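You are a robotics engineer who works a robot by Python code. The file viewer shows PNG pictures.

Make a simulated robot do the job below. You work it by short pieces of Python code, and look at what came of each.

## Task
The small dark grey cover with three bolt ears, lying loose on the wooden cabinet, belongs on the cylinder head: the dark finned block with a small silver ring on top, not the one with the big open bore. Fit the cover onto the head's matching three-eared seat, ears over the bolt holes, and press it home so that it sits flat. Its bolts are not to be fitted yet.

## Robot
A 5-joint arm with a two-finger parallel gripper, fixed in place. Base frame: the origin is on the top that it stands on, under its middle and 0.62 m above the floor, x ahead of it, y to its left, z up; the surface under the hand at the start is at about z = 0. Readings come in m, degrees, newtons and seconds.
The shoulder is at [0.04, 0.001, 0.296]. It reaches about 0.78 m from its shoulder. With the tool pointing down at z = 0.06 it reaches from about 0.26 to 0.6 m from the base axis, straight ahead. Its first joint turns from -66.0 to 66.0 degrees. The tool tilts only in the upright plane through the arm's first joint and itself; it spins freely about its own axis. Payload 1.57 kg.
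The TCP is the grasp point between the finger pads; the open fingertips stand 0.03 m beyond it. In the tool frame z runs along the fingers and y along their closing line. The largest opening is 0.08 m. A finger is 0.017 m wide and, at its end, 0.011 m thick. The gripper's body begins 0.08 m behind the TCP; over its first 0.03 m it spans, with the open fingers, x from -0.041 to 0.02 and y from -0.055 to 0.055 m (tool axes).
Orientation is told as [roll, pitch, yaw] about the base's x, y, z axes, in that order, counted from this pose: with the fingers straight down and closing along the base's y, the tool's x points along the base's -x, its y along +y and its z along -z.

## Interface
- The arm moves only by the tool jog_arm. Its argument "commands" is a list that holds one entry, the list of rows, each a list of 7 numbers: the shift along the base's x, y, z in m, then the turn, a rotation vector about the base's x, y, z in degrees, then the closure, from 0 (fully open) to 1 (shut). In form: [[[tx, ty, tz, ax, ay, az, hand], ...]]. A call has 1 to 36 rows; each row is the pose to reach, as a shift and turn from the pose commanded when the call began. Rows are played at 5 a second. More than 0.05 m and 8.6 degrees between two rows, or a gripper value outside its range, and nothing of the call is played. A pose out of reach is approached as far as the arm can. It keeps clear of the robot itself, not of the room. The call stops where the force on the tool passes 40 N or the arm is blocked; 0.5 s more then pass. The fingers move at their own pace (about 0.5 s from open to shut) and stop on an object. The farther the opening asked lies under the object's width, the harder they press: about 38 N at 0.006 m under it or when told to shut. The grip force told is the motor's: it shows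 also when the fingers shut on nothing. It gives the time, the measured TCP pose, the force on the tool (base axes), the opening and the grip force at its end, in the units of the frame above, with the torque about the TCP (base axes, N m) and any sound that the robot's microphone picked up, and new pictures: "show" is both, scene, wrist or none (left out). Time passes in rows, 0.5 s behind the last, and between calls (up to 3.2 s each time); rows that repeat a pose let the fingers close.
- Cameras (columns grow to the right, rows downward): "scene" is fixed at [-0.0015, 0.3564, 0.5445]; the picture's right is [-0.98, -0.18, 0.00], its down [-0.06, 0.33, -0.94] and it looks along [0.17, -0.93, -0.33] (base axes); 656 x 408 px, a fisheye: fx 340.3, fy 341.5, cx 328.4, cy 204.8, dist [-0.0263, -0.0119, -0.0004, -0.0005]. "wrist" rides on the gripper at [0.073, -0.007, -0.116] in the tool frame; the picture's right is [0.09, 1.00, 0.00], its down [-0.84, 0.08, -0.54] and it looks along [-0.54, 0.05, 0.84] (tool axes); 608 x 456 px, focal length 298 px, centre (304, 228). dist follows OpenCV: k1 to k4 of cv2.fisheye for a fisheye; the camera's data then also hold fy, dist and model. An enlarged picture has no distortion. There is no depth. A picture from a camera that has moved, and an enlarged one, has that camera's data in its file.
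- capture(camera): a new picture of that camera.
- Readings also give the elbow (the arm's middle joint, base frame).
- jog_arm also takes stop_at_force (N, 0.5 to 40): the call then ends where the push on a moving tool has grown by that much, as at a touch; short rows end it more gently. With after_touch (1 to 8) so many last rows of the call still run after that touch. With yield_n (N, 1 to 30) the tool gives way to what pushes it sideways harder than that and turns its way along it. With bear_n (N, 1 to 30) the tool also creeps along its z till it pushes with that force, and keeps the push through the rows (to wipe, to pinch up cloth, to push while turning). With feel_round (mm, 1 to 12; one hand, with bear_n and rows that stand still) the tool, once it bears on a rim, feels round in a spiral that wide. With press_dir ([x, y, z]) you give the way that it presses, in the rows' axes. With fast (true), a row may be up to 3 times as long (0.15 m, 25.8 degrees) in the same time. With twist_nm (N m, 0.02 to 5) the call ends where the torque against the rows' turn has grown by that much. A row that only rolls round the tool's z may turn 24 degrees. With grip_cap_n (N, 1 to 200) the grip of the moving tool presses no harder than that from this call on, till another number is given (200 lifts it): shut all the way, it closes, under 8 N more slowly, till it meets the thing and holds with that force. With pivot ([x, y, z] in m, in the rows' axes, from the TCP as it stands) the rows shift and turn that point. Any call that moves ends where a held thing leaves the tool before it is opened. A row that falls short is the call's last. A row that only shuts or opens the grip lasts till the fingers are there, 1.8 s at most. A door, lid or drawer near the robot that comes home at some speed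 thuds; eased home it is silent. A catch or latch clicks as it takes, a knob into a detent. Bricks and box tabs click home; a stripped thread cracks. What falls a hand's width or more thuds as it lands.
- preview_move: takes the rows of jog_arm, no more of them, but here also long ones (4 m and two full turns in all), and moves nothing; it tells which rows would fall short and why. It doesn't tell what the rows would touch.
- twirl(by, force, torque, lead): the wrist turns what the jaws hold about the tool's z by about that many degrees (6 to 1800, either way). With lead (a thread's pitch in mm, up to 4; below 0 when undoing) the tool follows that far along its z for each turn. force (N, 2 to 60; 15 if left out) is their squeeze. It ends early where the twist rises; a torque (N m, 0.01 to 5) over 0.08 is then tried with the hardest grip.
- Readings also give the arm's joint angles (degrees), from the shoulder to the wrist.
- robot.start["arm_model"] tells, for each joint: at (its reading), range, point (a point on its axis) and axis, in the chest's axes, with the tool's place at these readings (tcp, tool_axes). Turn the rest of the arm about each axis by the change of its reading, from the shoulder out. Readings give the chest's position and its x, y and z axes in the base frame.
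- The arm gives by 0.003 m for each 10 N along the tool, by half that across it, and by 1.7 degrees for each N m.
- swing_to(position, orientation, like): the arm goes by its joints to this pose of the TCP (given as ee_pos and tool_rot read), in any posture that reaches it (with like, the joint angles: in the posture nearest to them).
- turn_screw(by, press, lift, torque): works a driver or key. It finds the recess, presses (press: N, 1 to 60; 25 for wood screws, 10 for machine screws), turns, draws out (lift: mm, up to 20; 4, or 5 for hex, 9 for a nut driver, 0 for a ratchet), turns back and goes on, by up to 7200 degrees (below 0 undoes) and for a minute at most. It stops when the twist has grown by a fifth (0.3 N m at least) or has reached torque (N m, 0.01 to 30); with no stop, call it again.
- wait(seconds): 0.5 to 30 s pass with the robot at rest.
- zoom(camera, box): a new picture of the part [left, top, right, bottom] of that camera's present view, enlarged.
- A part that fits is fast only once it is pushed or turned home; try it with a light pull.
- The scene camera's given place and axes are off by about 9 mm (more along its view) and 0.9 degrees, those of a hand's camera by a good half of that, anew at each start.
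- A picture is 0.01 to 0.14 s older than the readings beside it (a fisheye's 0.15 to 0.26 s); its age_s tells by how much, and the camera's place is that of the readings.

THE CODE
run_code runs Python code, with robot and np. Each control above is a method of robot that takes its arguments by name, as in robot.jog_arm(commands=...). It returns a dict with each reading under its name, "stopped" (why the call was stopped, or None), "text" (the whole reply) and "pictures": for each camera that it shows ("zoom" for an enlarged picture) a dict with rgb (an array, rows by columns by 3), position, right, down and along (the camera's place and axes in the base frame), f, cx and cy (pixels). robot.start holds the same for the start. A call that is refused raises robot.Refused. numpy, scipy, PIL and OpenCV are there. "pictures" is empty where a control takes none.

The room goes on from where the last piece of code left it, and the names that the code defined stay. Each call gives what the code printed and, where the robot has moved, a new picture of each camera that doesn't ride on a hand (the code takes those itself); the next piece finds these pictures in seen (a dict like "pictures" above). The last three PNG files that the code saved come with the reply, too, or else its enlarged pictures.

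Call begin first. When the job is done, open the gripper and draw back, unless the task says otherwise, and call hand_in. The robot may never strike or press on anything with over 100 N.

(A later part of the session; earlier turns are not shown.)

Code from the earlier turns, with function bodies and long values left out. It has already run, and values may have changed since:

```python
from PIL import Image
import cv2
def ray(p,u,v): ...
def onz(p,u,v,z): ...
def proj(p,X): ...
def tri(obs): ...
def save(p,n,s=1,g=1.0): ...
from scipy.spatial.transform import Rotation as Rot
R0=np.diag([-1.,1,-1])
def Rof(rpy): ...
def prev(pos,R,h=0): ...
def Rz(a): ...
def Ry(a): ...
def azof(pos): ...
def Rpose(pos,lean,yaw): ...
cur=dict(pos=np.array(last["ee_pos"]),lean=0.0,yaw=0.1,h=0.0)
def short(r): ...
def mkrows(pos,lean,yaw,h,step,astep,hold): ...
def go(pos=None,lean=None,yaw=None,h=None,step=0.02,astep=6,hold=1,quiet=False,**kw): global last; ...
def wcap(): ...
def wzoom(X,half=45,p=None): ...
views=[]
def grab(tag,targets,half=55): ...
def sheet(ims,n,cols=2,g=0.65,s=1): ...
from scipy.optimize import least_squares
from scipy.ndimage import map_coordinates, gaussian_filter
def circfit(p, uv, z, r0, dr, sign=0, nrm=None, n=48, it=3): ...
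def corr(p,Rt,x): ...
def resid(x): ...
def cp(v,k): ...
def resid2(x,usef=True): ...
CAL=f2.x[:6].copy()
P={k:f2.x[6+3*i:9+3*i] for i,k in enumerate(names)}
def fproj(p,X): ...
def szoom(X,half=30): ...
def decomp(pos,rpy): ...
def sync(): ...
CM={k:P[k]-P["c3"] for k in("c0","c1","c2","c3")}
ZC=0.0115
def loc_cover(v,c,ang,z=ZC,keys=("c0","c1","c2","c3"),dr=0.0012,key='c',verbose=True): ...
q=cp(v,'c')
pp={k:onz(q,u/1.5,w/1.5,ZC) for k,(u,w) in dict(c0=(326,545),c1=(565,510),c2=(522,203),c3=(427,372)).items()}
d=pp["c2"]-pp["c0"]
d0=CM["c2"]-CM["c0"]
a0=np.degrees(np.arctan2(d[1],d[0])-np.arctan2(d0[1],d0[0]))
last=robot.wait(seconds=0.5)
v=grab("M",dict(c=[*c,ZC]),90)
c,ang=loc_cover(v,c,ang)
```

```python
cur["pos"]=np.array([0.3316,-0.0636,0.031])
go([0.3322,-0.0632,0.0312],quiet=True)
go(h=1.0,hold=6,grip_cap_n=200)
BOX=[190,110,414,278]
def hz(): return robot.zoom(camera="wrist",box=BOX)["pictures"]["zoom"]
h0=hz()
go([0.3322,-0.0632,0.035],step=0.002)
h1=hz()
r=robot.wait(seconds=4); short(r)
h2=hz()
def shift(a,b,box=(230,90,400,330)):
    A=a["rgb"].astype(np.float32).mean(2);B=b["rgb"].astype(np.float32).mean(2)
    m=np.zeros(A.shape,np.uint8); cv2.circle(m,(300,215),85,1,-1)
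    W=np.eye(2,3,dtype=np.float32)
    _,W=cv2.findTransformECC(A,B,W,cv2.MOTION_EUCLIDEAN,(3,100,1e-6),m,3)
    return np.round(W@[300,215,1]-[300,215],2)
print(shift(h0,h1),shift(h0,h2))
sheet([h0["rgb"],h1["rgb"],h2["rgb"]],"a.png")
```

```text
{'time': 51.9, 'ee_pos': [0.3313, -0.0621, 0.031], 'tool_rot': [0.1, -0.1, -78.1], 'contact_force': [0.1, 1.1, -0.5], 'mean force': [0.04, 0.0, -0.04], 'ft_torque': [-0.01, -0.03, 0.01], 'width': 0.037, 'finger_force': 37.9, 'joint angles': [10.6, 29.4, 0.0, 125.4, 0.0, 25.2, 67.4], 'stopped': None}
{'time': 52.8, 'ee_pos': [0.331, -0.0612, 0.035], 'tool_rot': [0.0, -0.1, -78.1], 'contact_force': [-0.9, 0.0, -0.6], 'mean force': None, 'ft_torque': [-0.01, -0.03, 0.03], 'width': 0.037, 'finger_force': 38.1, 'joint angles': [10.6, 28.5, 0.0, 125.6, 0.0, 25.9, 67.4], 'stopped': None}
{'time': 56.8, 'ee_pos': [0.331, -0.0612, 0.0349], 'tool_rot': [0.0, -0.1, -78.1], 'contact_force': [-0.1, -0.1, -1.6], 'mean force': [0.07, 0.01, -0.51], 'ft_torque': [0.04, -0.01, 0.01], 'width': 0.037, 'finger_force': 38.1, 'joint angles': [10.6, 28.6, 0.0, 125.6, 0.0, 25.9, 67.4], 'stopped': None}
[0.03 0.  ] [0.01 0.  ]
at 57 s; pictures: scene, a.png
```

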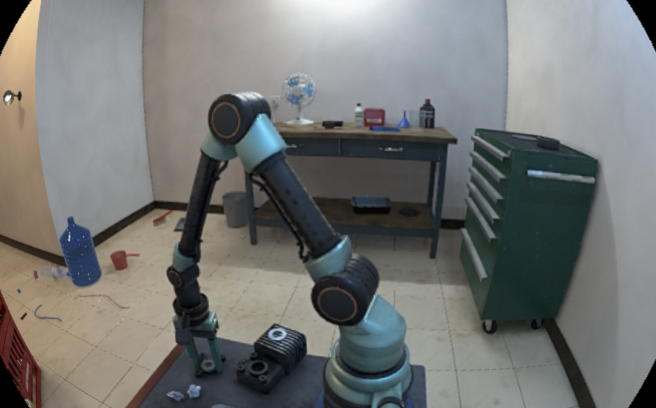

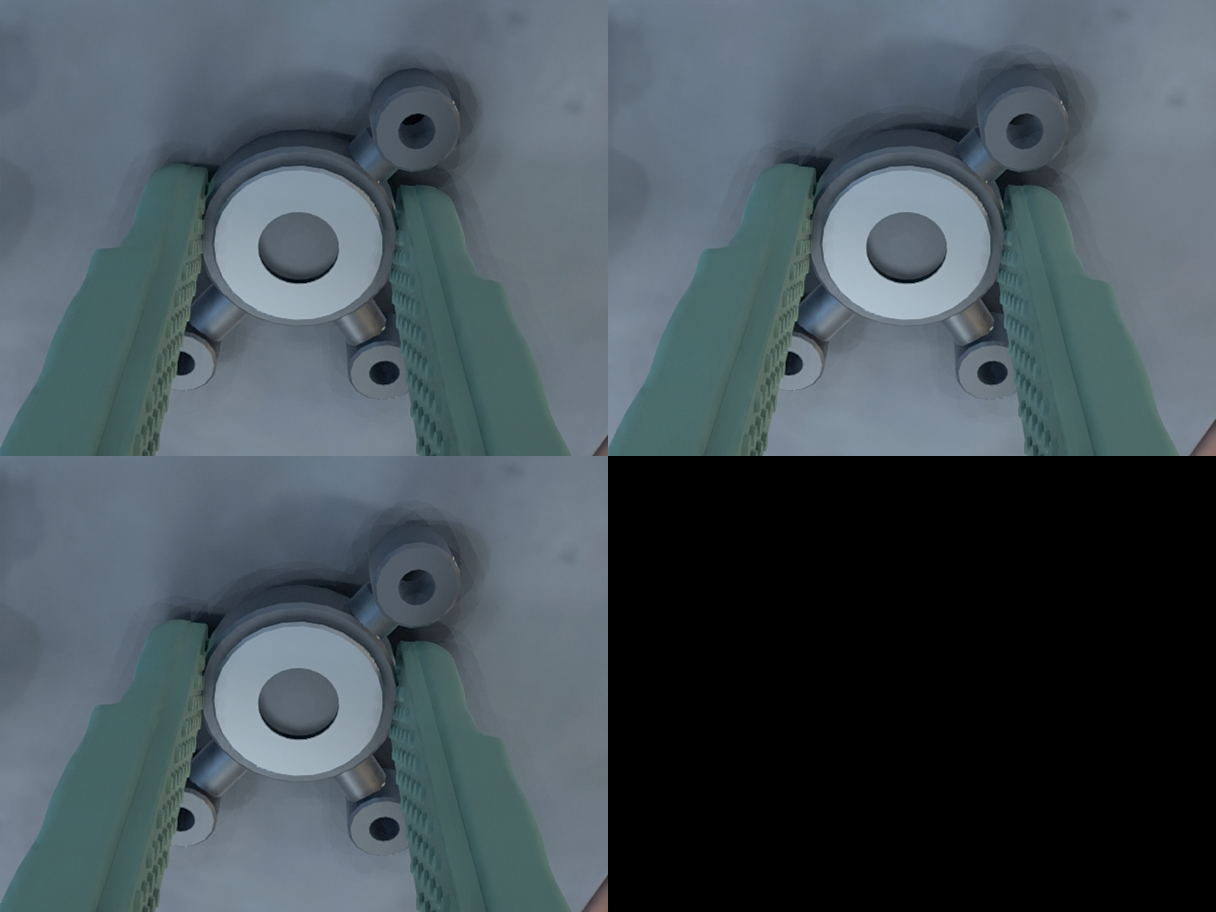

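```python
go(yaw=-45,astep=2.5)
h3=hz(); print(shift(h0,h3))
if not last["stopped"]:
    go(yaw=-12.6,astep=2.5,hold=2)
    h4=hz(); print(shift(h0,h4))
    sheet([h3["rgb"],h4["rgb"]],"a.png")
```

```text
{'time': 60.0, 'ee_pos': [0.3313, -0.0609, 0.0346], 'tool_rot': [-0.1, 0.1, -45.0], 'contact_force': [-0.4, -1.5, -0.6], 'mean force': None, 'ft_torque': [0.01, -0.02, -0.01], 'width': 0.037, 'finger_force': 38.1, 'joint angles': [10.6, 28.7, 0.0, 125.5, 0.0, 26.0, 34.5], 'stopped': None}
[-0.01 -0.11]
{'time': 63.1, 'ee_pos': [0.3313, -0.0614, 0.035], 'tool_rot': [0.1, 0.2, -12.8], 'contact_force': [0.0, 0.3, -1.3], 'mean force': [-0.63, 0.01, -0.45], 'ft_torque': [-0.02, 0.05, -0.02], 'width': 0.037, 'finger_force': 37.2, 'joint angles': [10.6, 28.7, 0.0, 125.4, 0.0, 26.2, 2.2], 'stopped': None}
[-0.38 -0.18]
at 63 s; pictures: scene, a.png
```

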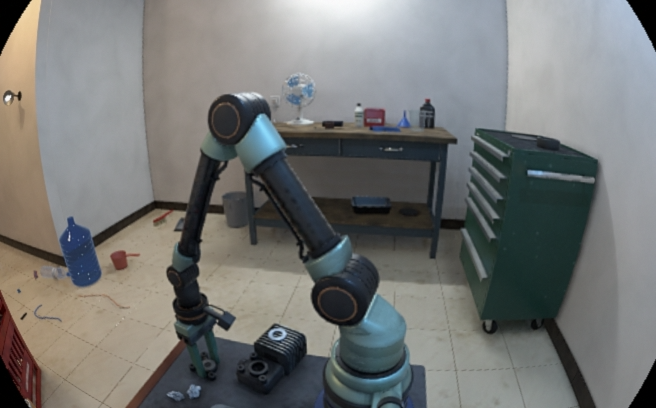

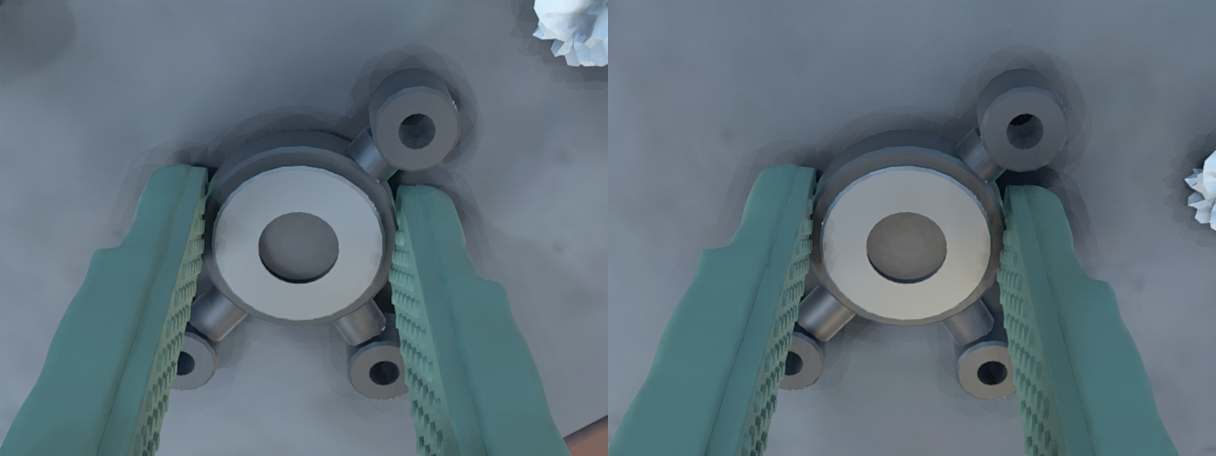

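```python
r=go([0.3322,-0.0632,0.028],step=0.001,stop_at_force=3,hold=0)
cur["pos"]=np.array([0.3322,-0.0632,last["ee_pos"][2]])
go(h=0.35,hold=4)
go(cur["pos"]+[0,0,0.03],step=0.01,hold=2)
v=grab("N",dict(c=[0.331,-0.0615,ZC]),90); save(v["c"],"z1.png",1.5,0.6)
c,ang=loc_cover(v,[0.3318,-0.0615],79.5,dr=0.002)
# rectified views round the seat
def ortho(q,cen,z,half=0.06,res=0.0002,rot=0):
    n=int(2*half/res); a=(np.arange(n)-n/2)*res
    U,V=np.meshgrid(a,a)
    L=np.stack([-V,-U,0*U],-1)@Rz(rot).T+[cen[0],cen[1],z]
    d=L-q["position"]; w=d@q["along"]
    u=q["cx"]+q["f"]*(d@q["right"])/w-0.5; vv=q["cy"]+q["f"]*(d@q["down"])/w-0.5
    return cv2.remap(q["rgb"],u.astype(np.float32),vv.astype(np.float32),cv2.INTER_CUBIC)
ims=[]
for z in(0.07,0.08):
    for i in(1,4,5):
        im=ortho(cp(views[i],'p'),P["s3"],z,0.1,0.0005,-16.5).copy()
        for k in range(0,400,20): cv2.line(im,(k,195),(k,205),(255,0,0),1)
        cv2.circle(im,(200,200),3,(255,255,0),-1)
        ims.append(im)
sheet(ims,"a.png",3)
for lean in(5,6,7,8,9,10):
    G=np.array([*P["s3"][:2],0.044]); R=Rpose(G,lean,azof(G))
    print(lean,prev(G-R@[0,0,0.029],R,0.35))
```

```text
STOP time: 65.0
ee_pos: [0.3328, -0.0611, 0.0303]
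tool_rot: [0.1, 0.2, -12.8]
contact_force: [-0.9, 0.1, 0.4]
ft_torque: [-0.01, -0.01, 0.01]
width: 0.037
finger_force: 37.9
joint angles: [10.6, 29.6, 0.0, 125.1, 0.0, 25.5, 2.2]
elbow: [0.1838, -0.0363, 0.5068]
joints allow a turn about the tool's z of: [170.0, -170.0]
chest position: [-0.0007, 0.0002, 0.2963]
chest axes: [[1.0, 0.0, 0.0], [0.0, 1.0, 0.0], [0.0, 0.0, 1.0]]
stopped in row 7: the force on the tool changed by as much as was asked; the commanded pose now lies on the row's line, as far along as the tool got
{'time': 66.3, 'ee_pos': [0.3328, -0.0611, 0.0303], 'tool_rot': [0.1, 0.2, -12.8], 'contact_force': [0.3, 0.1, -0.4], 'mean force': [0.24, 0.01, -0.08], 'ft_torque': [0.01, 0.0, -0.02], 'width': 0.0517, 'finger_force': 0.0, 'joint angles': [10.6, 29.6, 0.0, 125.1, 0.0, 25.5, 2.2], 'stopped': None}
{'time': 67.4, 'ee_pos': [0.3307, -0.0615, 0.0586], 'tool_rot': [0.1, 0.2, -12.8], 'contact_force': [-0.5, -0.4, 0.0], 'mean force': [0.07, -0.04, -0.16], 'ft_torque': [0.02, -0.01, 0.01], 'width': 0.0517, 'finger_force': 0.0, 'joint angles': [10.5, 23.3, 0.0, 126.2, 0.0, 30.6, 2.3], 'stopped': None}
cover [ 0.3332 -0.064 ] 79.09 {'c0': (np.float64(3.12), np.float64(0.03)), 'c1': (np.float64(3.13), np.float64(0.04)), 'c2': (np.float64(3.22), np.float64(0.04)), 'c3': (np.float64(7.84), np.float64(0.03))} [ 0.07 -0.23  0.16  0.07 -0.24  0.14 -0.03 -0.03]
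5 would fall short: row 1 (row 1: joint 3 at its end (1 is at the shoulder); short by 0.005 m and 0.0 degrees; no clear posture reaches the last pose from here; it does with the tool turned by [4.0, 14.0, 0.0] degrees about the base axes)
6 every row is in reach
7 every row is in reach
8 every row is in reach
9 every row is in reach
10 every row is in reach
at 68 s; pictures: scene, z1.png, a.png
```

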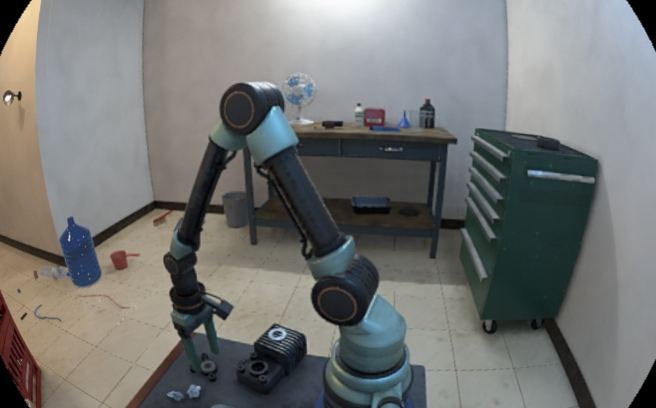

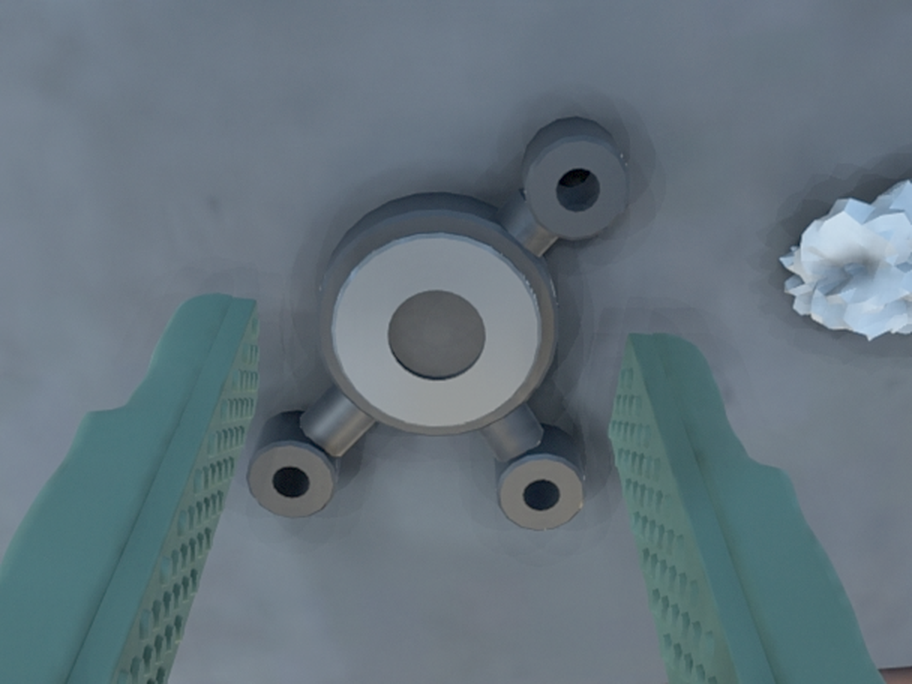

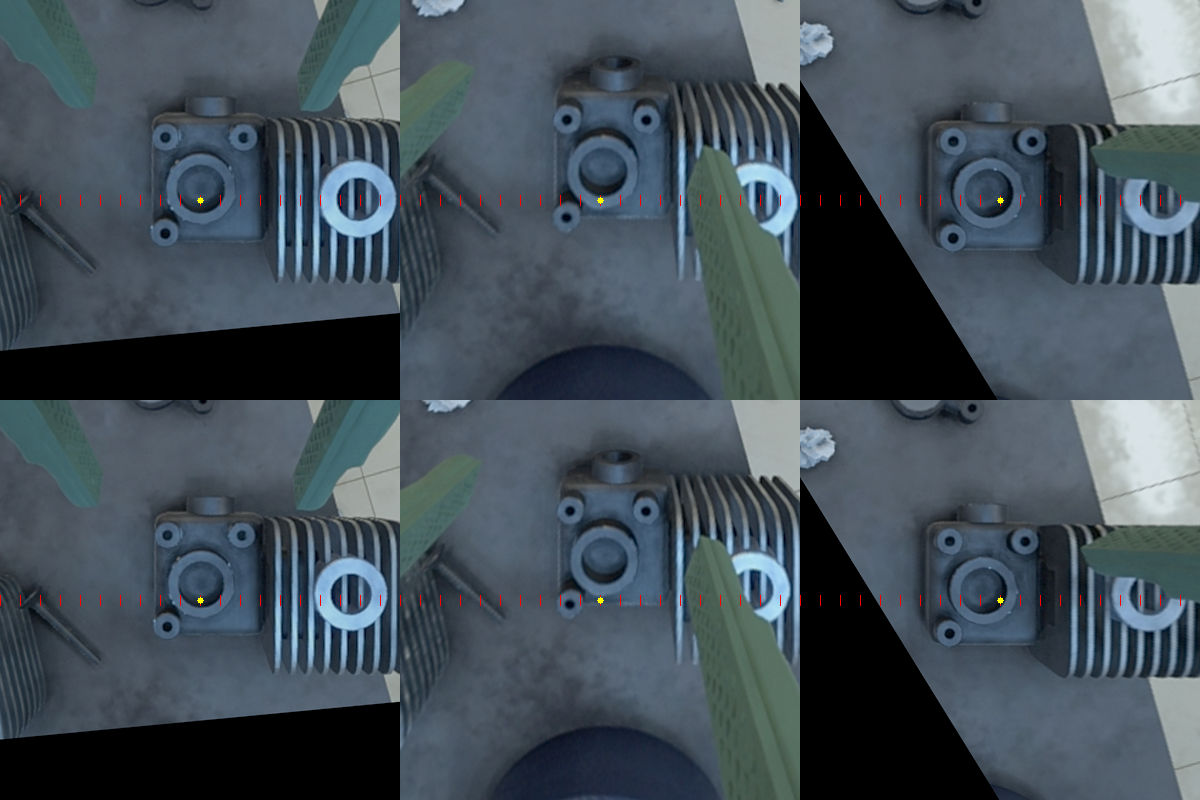

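```python
def circles(kind):
    cs=[(CM[k],0.00323,1) for k in("c0","c1","c2")]
    if kind=="cover": cs+=[(CM["c3"],0.00795,1),(CM["c3"],0.01675,-1)]
    else: cs+=[(CM["c3"],0.0142,0),(CM["c3"],0.01925,-1)]+[(CM[k],0.00755,-1) for k in("c0","c1","c2")]
    return cs
def projN(q,X):
    d=X-q["position"]; w=d@q["along"]
    return np.stack([q["cx"]+q["f"]*(d@q["right"])/w,q["cy"]+q["f"]*(d@q["down"])/w],-1)
def posefit(q,x,kind,tilt=False,drs=(0.002,0.001,0.0006,0.0004),mask=None,fixz=False,cs=None):
    # x = [X,Y,Z,heading,(rx,ry)]
    rgb=q["rgb"].astype(float); g=gaussian_filter(np.log(rgb.mean(2)+8),0.8)
    sm=gaussian_filter(rgb,(2,2,0)); bad=(sm[...,1]>1.28*sm[...,0])&(sm[...,1]>0.93*sm[...,2])
    bad=cv2.dilate(bad.astype(np.uint8),np.ones((5,5)))>0
    if mask is not None: bad|=mask
    x=np.r_[x,0,0][:6].astype(float); cs=cs or circles(kind)
    def RR(x): return Rot.from_rotvec([x[4],x[5],0],degrees=True).as_matrix()@Rz(x[3])
    for dr in drs:
        E=[];ID=[]
        for ci,(c0,r,sg) in enumerate(cs):
            rs=np.linspace(r-dr,r+dr,41); n=32 if r<0.005 else 64
            for t in np.linspace(0,2*np.pi,n,endpoint=False):
                uv=projN(q,(c0+np.outer(rs,[np.cos(t),np.sin(t),0]))@RR(x).T+x[:3])
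                if uv.min()<2 or uv[:,0].max()>g.shape[1]-3 or uv[:,1].max()>g.shape[0]-3: continue
                if bad[int(uv[20,1]),int(uv[20,0])]: continue
                pr=np.gradient(map_coordinates(g,[uv[:,1]-.5,uv[:,0]-.5],order=1))/(rs[1]-rs[0])/1000
                pr=np.abs(pr) if sg==0 else pr*sg
                i=np.argmax(pr)
                if pr[i]<0.12 or i in(0,40): continue
                E.append(uv[i]);ID.append(ci)
        E=np.array(E);ID=np.array(ID)
        D=q["along"]+np.outer((E[:,0]-q["cx"])/q["f"],q["right"])+np.outer((E[:,1]-q["cy"])/q["f"],q["down"])
        CC=np.array([c[0] for c in cs])[ID];RRr=np.array([c[1] for c in cs])[ID]
        free=[0,1,3]+([] if fixz else [2])+([4,5] if tilt else [])
        def rf(y):
            xx=x.copy();xx[free]=y;R=RR(xx)
            o=(q["position"]-xx[:3])@R; d=D@R; L=o+d*(-o[2]/d[:,2])[:,None]
            return (np.linalg.norm((L-CC)[:,:2],axis=1)-RRr)*1000
        f=least_squares(rf,x[free],loss='cauchy',f_scale=max(0.08,dr*150),x_scale=np.array([.001,.001,.001,1,1,1])[free])
        x[free]=f.x
    return x,dict(n=np.bincount(ID,minlength=len(cs)).tolist(),med=round(np.median(np.abs(f.fun)),3),bias=[round(float(np.median(f.fun[ID==i])),2) if (ID==i).any() else None for i in range(len(cs))])
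def overlay(q,items,s=2,g=0.6):
    im=cv2.resize((255*(q["rgb"]/255.)**g).astype(np.uint8),None,fx=s,fy=s,interpolation=cv2.INTER_CUBIC)
    for x,kind,col in items:
        x=np.r_[x,0,0][:6];R=Rot.from_rotvec([x[4],x[5],0],degrees=True).as_matrix()@Rz(x[3])
        for c0,r,sg in circles(kind):
            t=np.linspace(0,2*np.pi,48)
            for u in projN(q,(c0+r*np.stack([np.cos(t),np.sin(t),0*t],1))@R.T+x[:3])*s: cv2.circle(im,(int(u[0]),int(u[1])),1,col,-1)
    return im
for tag,x0_ in(("B",[*P["c3"],0]),("H",[*P["c3"],0]),("J",[0.349,-0.07,ZC,0]),("M",[0.3325,-0.0629,ZC,14.2]),("N",[*c,ZC,ang])):
    v=[w for w in views if w["tag"]==tag][0]
    x,inf=posefit(cp(v,'c'),x0_,"cover"); x6,_=posefit(cp(v,'c'),x,"cover",tilt=True,drs=(0.0005,))
    print(tag,np.round(x[:4],4),inf,"tilt",np.round(x6[4:],2),"tool",np.round(Rof(v["rot"]).T@(x[:3]-v["ee"])*1000,2), "cam-ee",np.round(Rof(v["rot"]).T@(v["c"]["position"]-v["ee"])*1000,2))
for v in views[:6]:
    x,inf=posefit(cp(v,'s'),[*P["s3"],73.48],"seat"); x6,_=posefit(cp(v,'s'),x,"seat",tilt=True,drs=(0.0005,))
    print(v["tag"],np.round(x[:4],4),inf,"tilt",np.round(x6[4:],2))
LEAN=8.0
def tcp_for(G,d=0.0265,lean=LEAN):
    G=np.array(G,float); return G-Rpose(G,lean,azof(G))@[0,0,d]
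G=np.array([*c,0.005])
go(tcp_for(G)+[0,0,0.02],LEAN,azof(G),astep=3,hold=2)
v=grab("O",dict(c=[*c,ZC]),90)
x,inf=posefit(cp(v,'c'),[*c,ZC,ang],"cover"); print(np.round(x,4),inf,v["ee"])
Image.fromarray(overlay(cp(v,'c'),[(x,"cover",(255,0,0))])).save("a.png")
```

```text
B [ 0.35   -0.0697  0.0105  0.0354] {'n': [32, 32, 32, 64, 46], 'med': np.float64(0.073), 'bias': [0.0, 0.0, -0.01, -0.04, -0.2]} tilt [ 0.2  -0.34] tool [-112.11   34.68   90.17] cam-ee [  72.29   -6.32 -114.91]
H [ 0.3491 -0.0702  0.0116 -0.1682] {'n': [30, 30, 32, 64, 46], 'med': np.float64(0.086), 'bias': [-0.11, -0.13, 0.01, -0.03, -0.18]} tilt [-0.5   0.22] tool [ 0.08 -1.13 48.5 ] cam-ee [  73.47   -7.44 -116.22]
J [ 0.3487 -0.0695  0.0116 -0.2162] {'n': [12, 29, 32, 64, 49], 'med': np.float64(0.1), 'bias': [-0.08, -0.03, 0.04, -0.03, -0.17]} tilt [-0.21 -0.39] tool [ 0.79 -0.11 19.38] cam-ee [  73.82   -6.25 -115.32]
M [ 3.32300e-01 -6.25000e-02  1.20000e-02  1.42198e+01] {'n': [31, 31, 32, 64, 43], 'med': np.float64(0.099), 'bias': [-0.08, -0.08, 0.04, -0.06, -0.23]} tilt [-0.38 -0.18] tool [ 0.76  0.71 18.96] cam-ee [  74.9    -7.68 -115.63]
N [ 3.3390e-01 -6.4100e-02  1.0000e-02  7.9088e+01] {'n': [32, 32, 32, 64, 42], 'med': np.float64(0.076), 'bias': [-0.09, -0.08, 0.02, -0.03, -0.17]} tilt [-0.02 -0.12] tool [-3.86 -1.86 48.44] cam-ee [  71.98   -7.04 -115.26]
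A [ 2.14000e-01 -6.44000e-02  4.16000e-02  7.34448e+01] {'n': [32, 32, 30, 59, 63, 54, 58, 53], 'med': np.float64(0.192), 'bias': [-0.03, 0.02, -0.06, -0.19, 0.2, -0.2, -0.24, 0.0]} tilt [ 0.96 -0.37]
B [ 2.13500e-01 -6.50000e-02  4.20000e-02  7.36481e+01] {'n': [32, 32, 32, 60, 63, 51, 59, 40], 'med': np.float64(0.191), 'bias': [-0.03, 0.01, -0.01, -0.21, 0.16, -0.1, -0.25, -0.1]} tilt [-2.28  2.16]
C [ 2.1420e-01 -6.5200e-02  4.2800e-02  7.3413e+01] {'n': [32, 30, 25, 52, 58, 62, 55, 52], 'med': np.float64(0.178), 'bias': [0.05, 0.0, -0.03, -0.16, 0.17, -0.25, -0.08, 0.01]} tilt [0.8  0.76]
D [ 2.13800e-01 -6.67000e-02  4.32000e-02  7.38903e+01] {'n': [32, 32, 22, 49, 57, 39, 42, 25], 'med': np.float64(0.165), 'bias': [-0.03, -0.01, 0.08, -0.24, 0.08, -0.17, -0.29, -0.05]} tilt [-0.27  0.54]
E [ 2.13700e-01 -6.44000e-02  4.35000e-02  7.36012e+01] {'n': [31, 32, 24, 50, 51, 44, 51, 40], 'med': np.float64(0.162), 'bias': [-0.08, -0.05, 0.07, -0.16, 0.16, -0.11, -0.21, -0.07]} tilt [ 0.29 -0.26]
F [ 2.13700e-01 -6.65000e-02  4.33000e-02  7.34774e+01] {'n': [32, 32, 32, 60, 64, 56, 61, 42], 'med': np.float64(0.19), 'bias': [-0.04, -0.02, -0.0, -0.28, 0.07, -0.22, -0.27, -0.28]} tilt [ 0.21 -0.18]
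{'time': 69.4, 'ee_pos': [0.3359, -0.0636, 0.0502], 'tool_rot': [0.0, 8.1, -11.0], 'contact_force': [1.0, -0.3, 0.2], 'mean force': [0.0, 0.03, -0.06], 'ft_torque': [0.0, 0.0, 0.01], 'width': 0.0517, 'finger_force': 0.1, 'joint angles': [10.8, 30.1, 0.0, 117.5, 0.0, 40.3, 0.1], 'stopped': None}
[ 3.32700e-01 -6.41000e-02  1.13000e-02  7.90992e+01  0.00000e+00
  0.00000e+00] {'n': [32, 32, 32, 64, 50], 'med': np.float64(0.074), 'bias': [-0.02, -0.05, -0.01, -0.03, 0.1]} [ 0.3357 -0.0634  0.05  ]
at 70 s; pictures: scene, a.png
```

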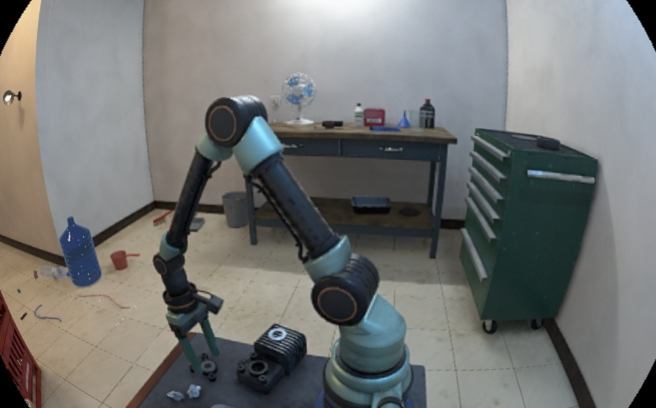

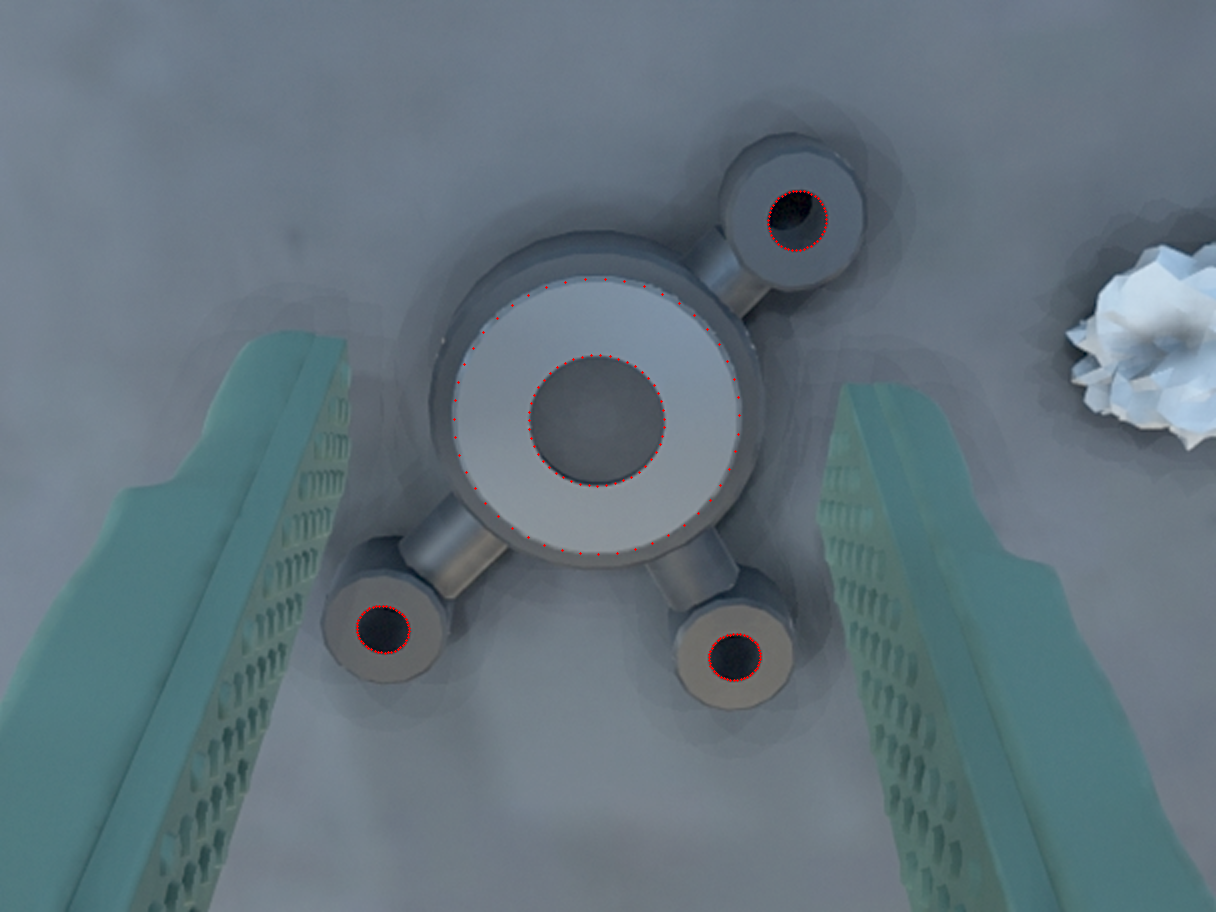

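```python
def circles(kind):
    cs=[(CM[k],0.00319,1) for k in("c0","c1","c2")]
    if kind=="cover": cs+=[(CM["c3"],0.00792,1),(CM["c3"],0.0167,-1)]
    else: cs+=[(CM["c3"],0.0140,0),(CM["c3"],0.01935,-1)]+[(CM[k],0.00738,-1) for k in("c0","c1","c2")]
    return cs
CT=np.mean([Rof(w["rot"]).T@(w["p"]["position"]-w["ee"]) for w in views],0); print(CT)
p0=views[0]["p"];
AX=np.mean([Rof(w["rot"]).T@np.c_[w["p"]["right"],w["p"]["down"],w["p"]["along"]] for w in views],0)
def Rtool(p):
    U,_,Vt=np.linalg.svd(np.c_[p["right"],p["down"],p["along"]]@AX.T); return U@Vt
def cq(p): return corr(p,Rtool(p),CAL)
def intool(p,X): return Rtool(p).T@(X[:3]-p["position"])+CT
vJ=[w for w in views if w["tag"]=="J"][0]
xJ,_=posefit(cq(vJ["c"]),[0.349,-0.07,ZC,0],"cover"); print("J",intool(vJ["c"],xJ)*1000)
xh,_=posefit(cq(h0),[0.3315,-0.0625,ZC,14.2],"cover"); print("h0",intool(h0,xh)*1000)
print("now",intool(v["c"],x)*1000)
c=np.array([0.3330,-0.0641]); G=np.array([*c,0.005])
go(tcp_for(G)+[0,0,0.005],step=0.005,hold=2)
p=hz(); x,inf=posefit(cq(p),[*c,ZC,79.1],"cover"); print(np.round(x,4),intool(p,x)*1000)
r=go(tcp_for(G)+[0,0,-0.005],step=0.001,stop_at_force=2.5,hold=0)
p=hz(); x,inf=posefit(cq(p),[*c,ZC,79.1],"cover"); print(np.round(x,4),intool(p,x)*1000)
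Image.fromarray(overlay(cq(p),[(x,"cover",(255,0,0))])).save("a.png")
```

```text
[ 0.07316516 -0.00670814 -0.11567798]
J [ 0.11042037 -0.47557647 18.67358262]
h0 [-1.55580584 -0.43784665 18.57953765]
now [-2.91592498  0.47673196 39.3617914 ]
{'time': 71.2, 'ee_pos': [0.3358, -0.0654, 0.035], 'tool_rot': [0.0, 8.0, -11.0], 'contact_force': [0.1, 0.2, -0.3], 'mean force': [0.15, 0.07, -0.13], 'ft_torque': [0.0, -0.01, 0.03], 'width': 0.0517, 'finger_force': 0.1, 'joint angles': [10.8, 32.9, 0.0, 117.2, 0.0, 37.8, 0.1], 'stopped': None}
[ 3.34300e-01 -6.29000e-02  1.12000e-02  7.91058e+01  0.00000e+00
  0.00000e+00] [-0.6340287   0.5004638  24.55997287]
STOP time: 73.3
ee_pos: [0.3364, -0.0631, 0.0309]
tool_rot: [0.0, 8.0, -11.0]
contact_force: [0.3, -0.2, 0.1]
ft_torque: [0.0, 0.01, 0.0]
width: 0.0517
finger_force: 0.0
joint angles: [10.8, 34.0, 0.0, 116.8, 0.0, 37.1, 0.2]
elbow: [0.1972, -0.0385, 0.4987]
joints allow a turn about the tool's z of: [170.0, -170.0]
chest position: [-0.0007, 0.0002, 0.2963]
chest axes: [[1.0, 0.0, 0.0], [0.0, 1.0, 0.0], [0.0, 0.0, 1.0]]
stopped in row 8: the force on the tool changed by as much as was asked; the commanded pose now lies on the row's line, as far along as the tool got
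[ 3.31900e-01 -6.31000e-02  1.21000e-02  7.91079e+01  0.00000e+00
  0.00000e+00] [ 0.56329319  0.40786209 19.46757714]
at 73 s; pictures: scene, a.png
```

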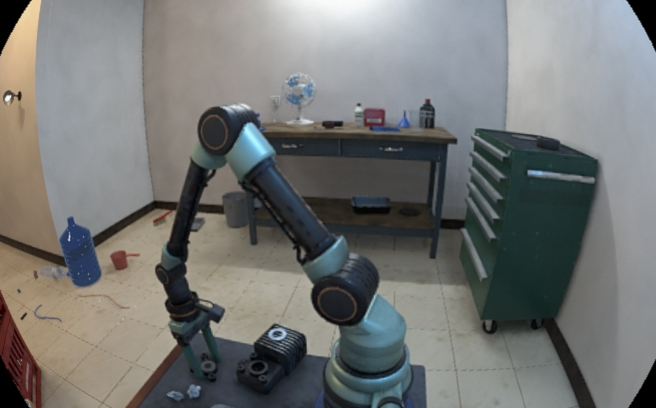

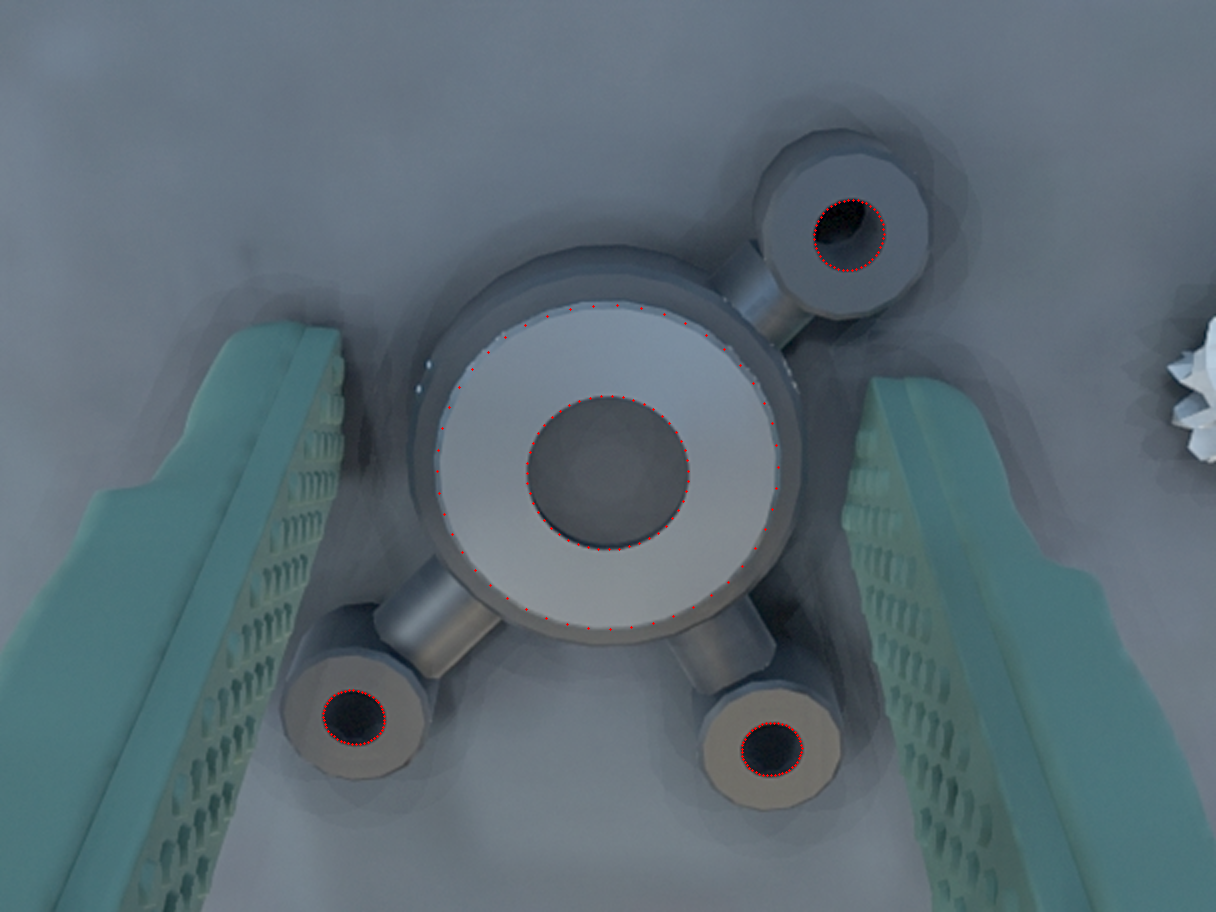

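```python
cur["pos"]=tcp_for(G); cur["pos"][2]=0.0309
go(cur["pos"]+[0.0002,0.0008,0.0003],quiet=True)
go(h=1.0,hold=6)
g0=hz(); xg,inf=posefit(cq(g0),[*x[:4]],"cover"); CIT=intool(g0,xg); print(np.round(xg,4),inf,CIT*1000)
def relrot(p,x):
    x=np.r_[x,0,0][:6]; return Rtool(p).T@Rot.from_rotvec([x[4],x[5],0],degrees=True).as_matrix()@Rz(x[3])
CRT=relrot(g0,xg)
go(cur["pos"]+[0,0,0.005],step=0.002)
g1=hz(); print(shift(g0,g1))
go(cur["pos"]+[0,0,0.02],step=0.003)
g2=hz(); print(shift(g0,g2))
sheet([g0["rgb"],g2["rgb"]],"a.png")
save(szoom(cur["pos"]+[0,0,-0.025],30),"z2.png",1.5,0.6)
```

```text
{'time': 75.8, 'ee_pos': [0.3368, -0.063, 0.0307], 'tool_rot': [0.0, 8.0, -11.0], 'contact_force': [0.1, 0.5, -0.2], 'mean force': [-0.15, -0.01, -0.02], 'ft_torque': [0.0, 0.0, -0.02], 'width': 0.0371, 'finger_force': 38.3, 'joint angles': [10.6, 34.0, 0.0, 116.9, 0.0, 37.1, 0.3], 'stopped': None}
[ 3.33500e-01 -6.21000e-02  1.27000e-02  7.90953e+01  0.00000e+00
  0.00000e+00] {'n': [8, 32, 32, 64, 48], 'med': np.float64(0.072), 'bias': [0.13, 0.02, 0.07, -0.01, -0.1]} [ 0.39646927 -0.48835721 18.97026173]
{'time': 76.9, 'ee_pos': [0.3373, -0.062, 0.036], 'tool_rot': [0.0, 8.0, -11.0], 'contact_force': [-0.1, -0.8, -0.4], 'mean force': None, 'ft_torque': [-0.02, 0.01, 0.01], 'width': 0.0371, 'finger_force': 38.4, 'joint angles': [10.6, 33.0, 0.0, 117.0, 0.0, 38.0, 0.4], 'stopped': None}
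[-0.   -0.03]
{'time': 78.6, 'ee_pos': [0.3369, -0.0627, 0.057], 'tool_rot': [-0.1, 8.0, -11.0], 'contact_force': [0.1, 1.0, -0.9], 'mean force': None, 'ft_torque': [0.0, -0.02, 0.04], 'width': 0.0371, 'finger_force': 37.7, 'joint angles': [10.6, 29.2, 0.0, 117.6, 0.0, 41.1, 0.4], 'stopped': None}
[ 0.03 -0.11]
at 79 s; pictures: scene, a.png, z2.png
```

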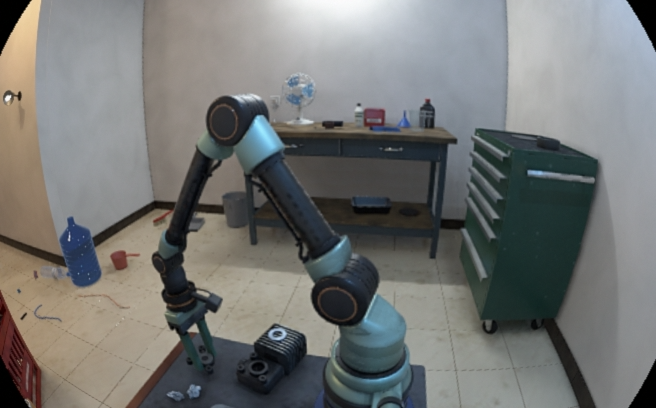

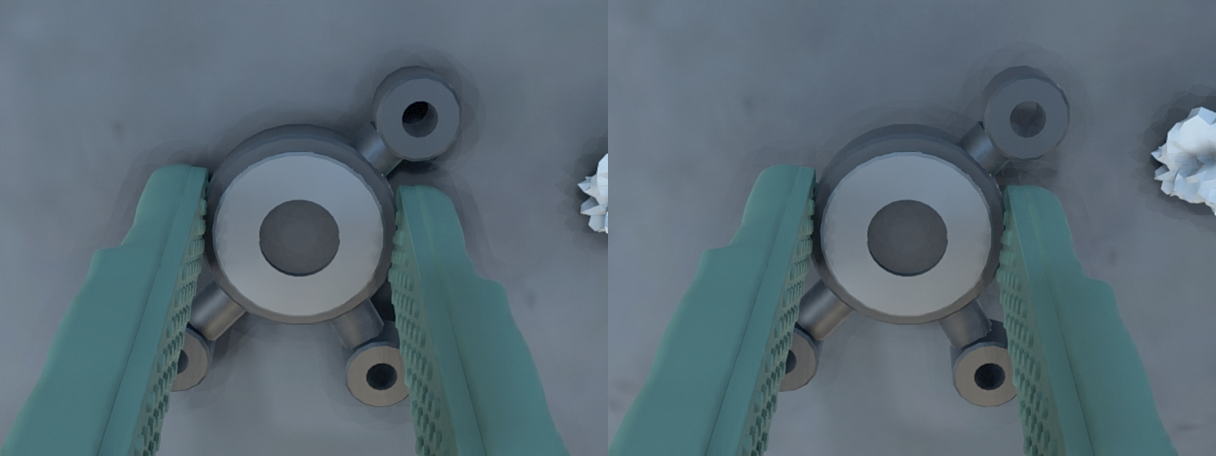

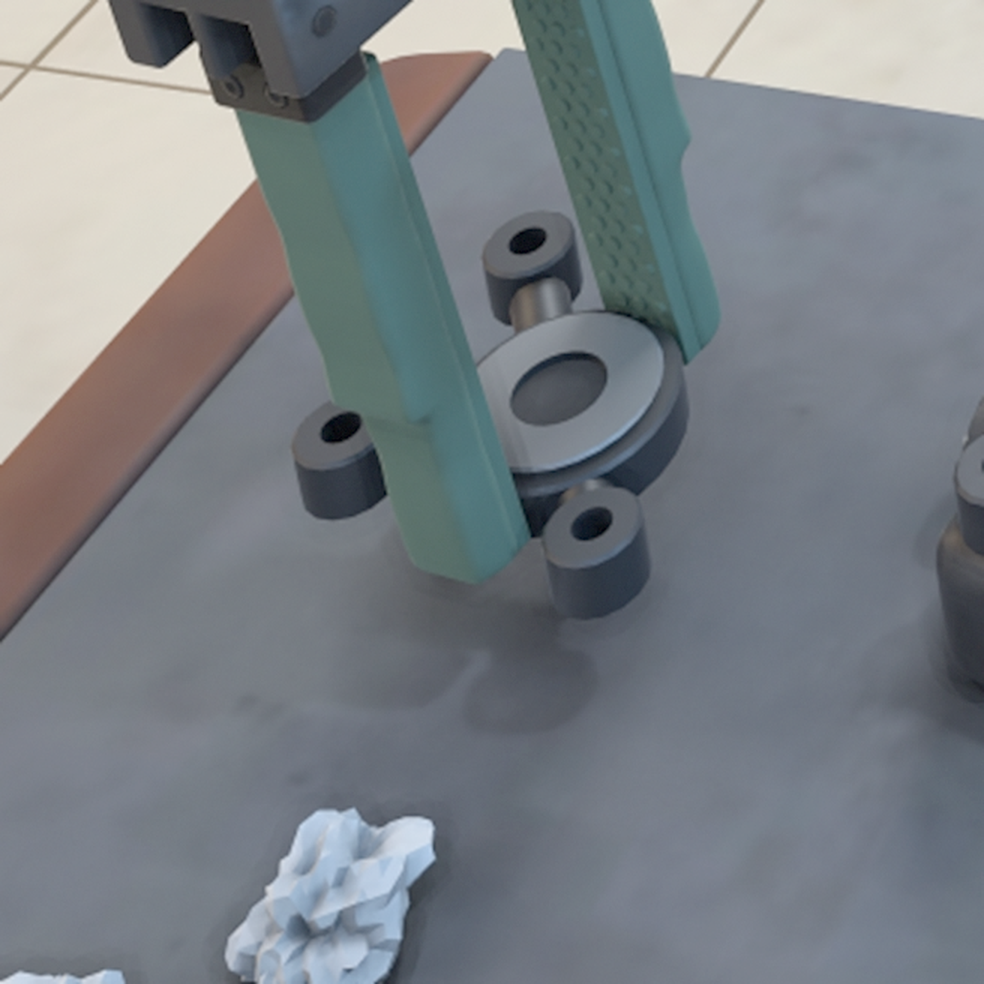

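```python
S3=P["s3"].copy(); er=np.array([np.cos(np.radians(-17)),np.sin(np.radians(-17)),0]); et=np.array([-er[1],er[0],0])
go([cur["pos"][0],cur["pos"][1],0.086],step=0.003)
assert not last["stopped"]
tgt=S3+er*0.065+et*0.004; tgt[2]=0.086
go(tgt,yaw=-16.6+1.0,step=0.003,astep=1,hold=2)
assert not last["stopped"]
g3=hz(); print(shift(g0,g3))
BOX2=[160,30,448,246]
def hz2(b=None): return robot.zoom(camera="wrist",box=b or BOX2)["pictures"]["zoom"]
def cover_now(p):
    R=Rtool(p); X=p["position"]+R@(CIT-CT); M=R@CRT
    hd=np.degrees(np.arctan2(M[1,0],M[0,0])); rv=Rot.from_matrix(M@Rz(-hd)).as_rotvec(degrees=True)
    return np.r_[X,hd,rv[:2]]
def covmask(q,xc):
    m=np.zeros(q["rgb"].shape[:2],np.uint8); R=Rz(xc[3]); t=np.linspace(0,2*np.pi,32); U=np.stack([np.cos(t),np.sin(t),0*t],1)
    def hull(pts): cv2.fillConvexPoly(m,cv2.convexHull(projN(q,pts@R.T+xc[:3]).astype(np.int32)),1)
    hull(np.r_[U*0.0197,U*0.0197-[0,0,0.0118]])
    for k in("c0","c1","c2"):
        hull(np.r_[CM[k]+U*0.008,CM[k]+U*0.008-[0,0,0.0118]])
        hull(np.r_[CM[k]+U*0.0048-[0,0,.003],U*0.0048-[0,0,.003],CM[k]+U*0.0048-[0,0,.009],U*0.0048-[0,0,.009]])
    return cv2.dilate(m,np.ones((5,5)))>0
def rel(p,xs0,name="a.png",**kw):
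    q=cq(p); xc=cover_now(p)
    xs,inf=posefit(q,xs0,"seat",mask=covmask(q,xc),**kw)
    print("cover",np.round(xc,4).tolist(),"\nseat",np.round(xs,4).tolist(),inf)
    print("seat-cover mm",np.round((xs[:3]-xc[:3])*1000,2),"deg",round(xs[3]-xc[3],2))
    Image.fromarray(overlay(q,[(xc,"cover",(255,0,0)),(xs,"seat",(255,255,0))])).save(name)
    return xc,xs
p=hz2([150,10,450,235]); xc,xs=rel(p,[*S3,73.5],drs=(0.0025,0.002,0.001,0.0006,0.0004))
```

```text
{'time': 81.0, 'ee_pos': [0.3363, -0.062, 0.0861], 'tool_rot': [-0.1, 8.0, -11.0], 'contact_force': [0.1, 0.6, -0.4], 'mean force': None, 'ft_torque': [-0.01, -0.01, -0.03], 'width': 0.0371, 'finger_force': 38.0, 'joint angles': [10.5, 23.8, 0.0, 118.0, 0.0, 46.2, 0.4], 'stopped': None}
{'time': 85.7, 'ee_pos': [0.2757, -0.0801, 0.0858], 'tool_rot': [0.1, 7.9, -15.3], 'contact_force': [0.3, 0.2, -1.5], 'mean force': [0.0, -0.1, -0.68], 'ft_torque': [0.01, 0.0, 0.01], 'width': 0.0371, 'finger_force': 37.9, 'joint angles': [16.1, 15.4, 0.0, 131.1, 0.0, 41.5, -0.8], 'stopped': None}
[ 0.15 -0.22]
cover [0.2732, -0.0789, 0.0671, 74.6318, 0.0523, 0.1115] 
seat [0.213, -0.0653, 0.0434, 73.4842, 0.0, 0.0] {'n': [32, 21, 23, 64, 60, 56, 30, 33], 'med': np.float64(0.077), 'bias': [-0.02, 0.03, -0.03, -0.09, 0.02, -0.09, -0.13, -0.11]}
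seat-cover mm [-60.21  13.59 -23.78] deg -1.15
at 86 s; pictures: scene, a.png
```

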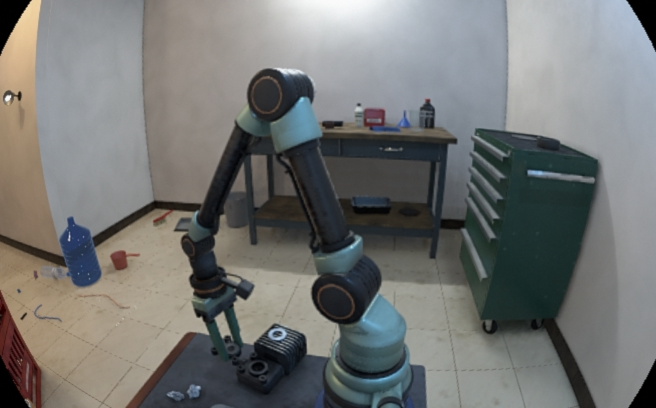

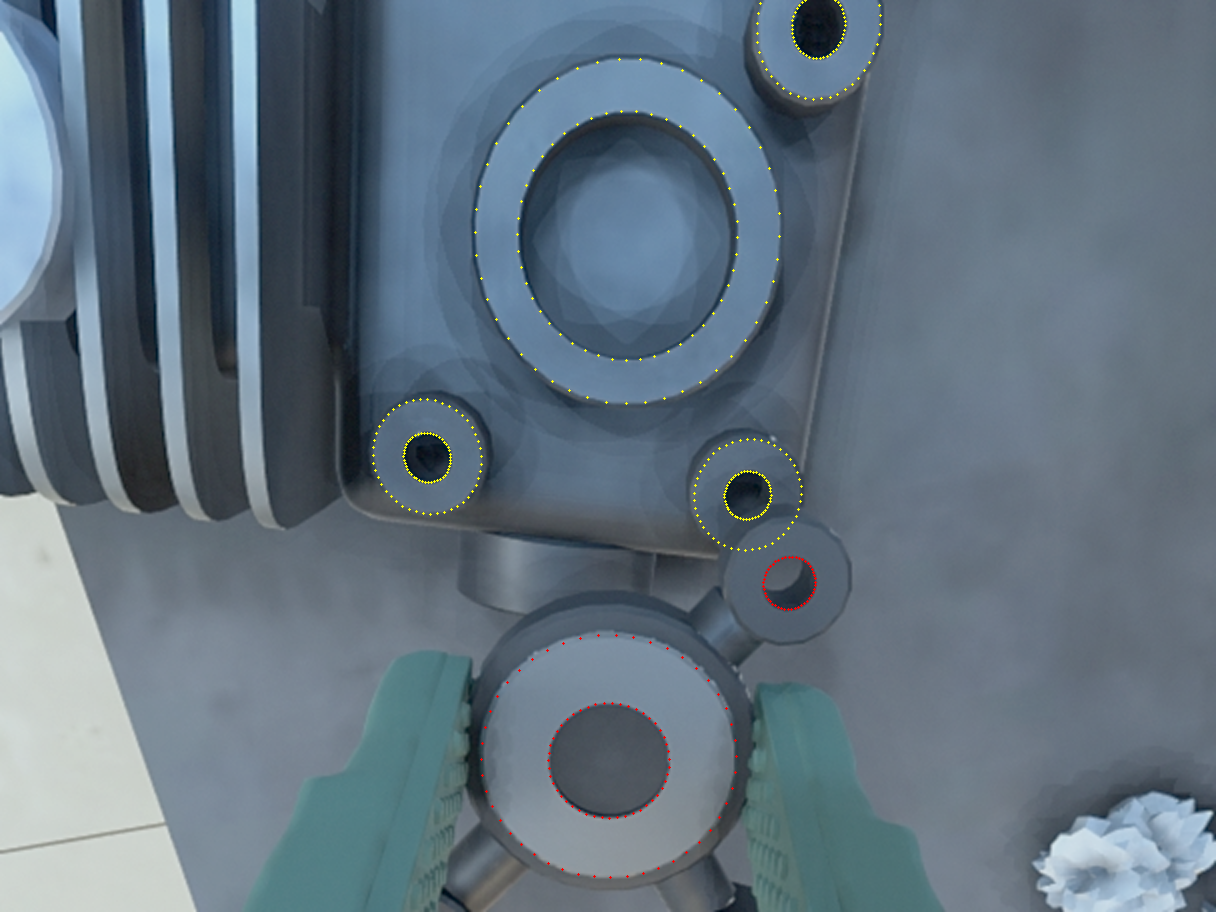

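```python
d=xs[:3]-xc[:3]; d[2]=0
go(cur["pos"]+d+er*0.020+et*0.001,yaw=cur["yaw"]-1.15,step=0.003,astep=1,hold=2,stop_at_force=5)
p=hz2([180,60,436,252]); print(shift(g0,hz()))
xc=cover_now(cq(p)); xc=cover_now(p)
xc,xs=rel(p,[*(xc[:3]-er*0.020-et*0.001-[0,0,0.0238]),73.5],drs=(0.002,0.002,0.001,0.0006,0.0004))
save(szoom(S3+[0,0,0.01],30),"z2.png",1.5,0.6)
```

```text
{'time': 89.1, 'ee_pos': [0.2367, -0.0704, 0.0859], 'tool_rot': [0.0, 8.0, -16.6], 'contact_force': [-0.2, -0.9, -1.0], 'mean force': [-0.33, -0.23, -0.83], 'ft_torque': [0.03, -0.01, 0.02], 'width': 0.0371, 'finger_force': 38.0, 'joint angles': [16.7, 8.6, 0.0, 140.8, 0.0, 38.5, 0.1], 'stopped': None}
[ 0.12 -0.16]
cover [0.2333, -0.0712, 0.0672, 73.1376, -0.09, 0.1438] 
seat [0.2138, -0.0669, 0.0433, 73.4823, 0.0, 0.0] {'n': [0, 0, 32, 38, 33, 0, 0, 52], 'med': np.float64(0.073), 'bias': [None, None, 0.04, -0.07, 0.05, None, None, -0.1]}
seat-cover mm [-19.51   4.3  -23.88] deg 0.34
at 89 s; pictures: scene, a.png, z2.png
```

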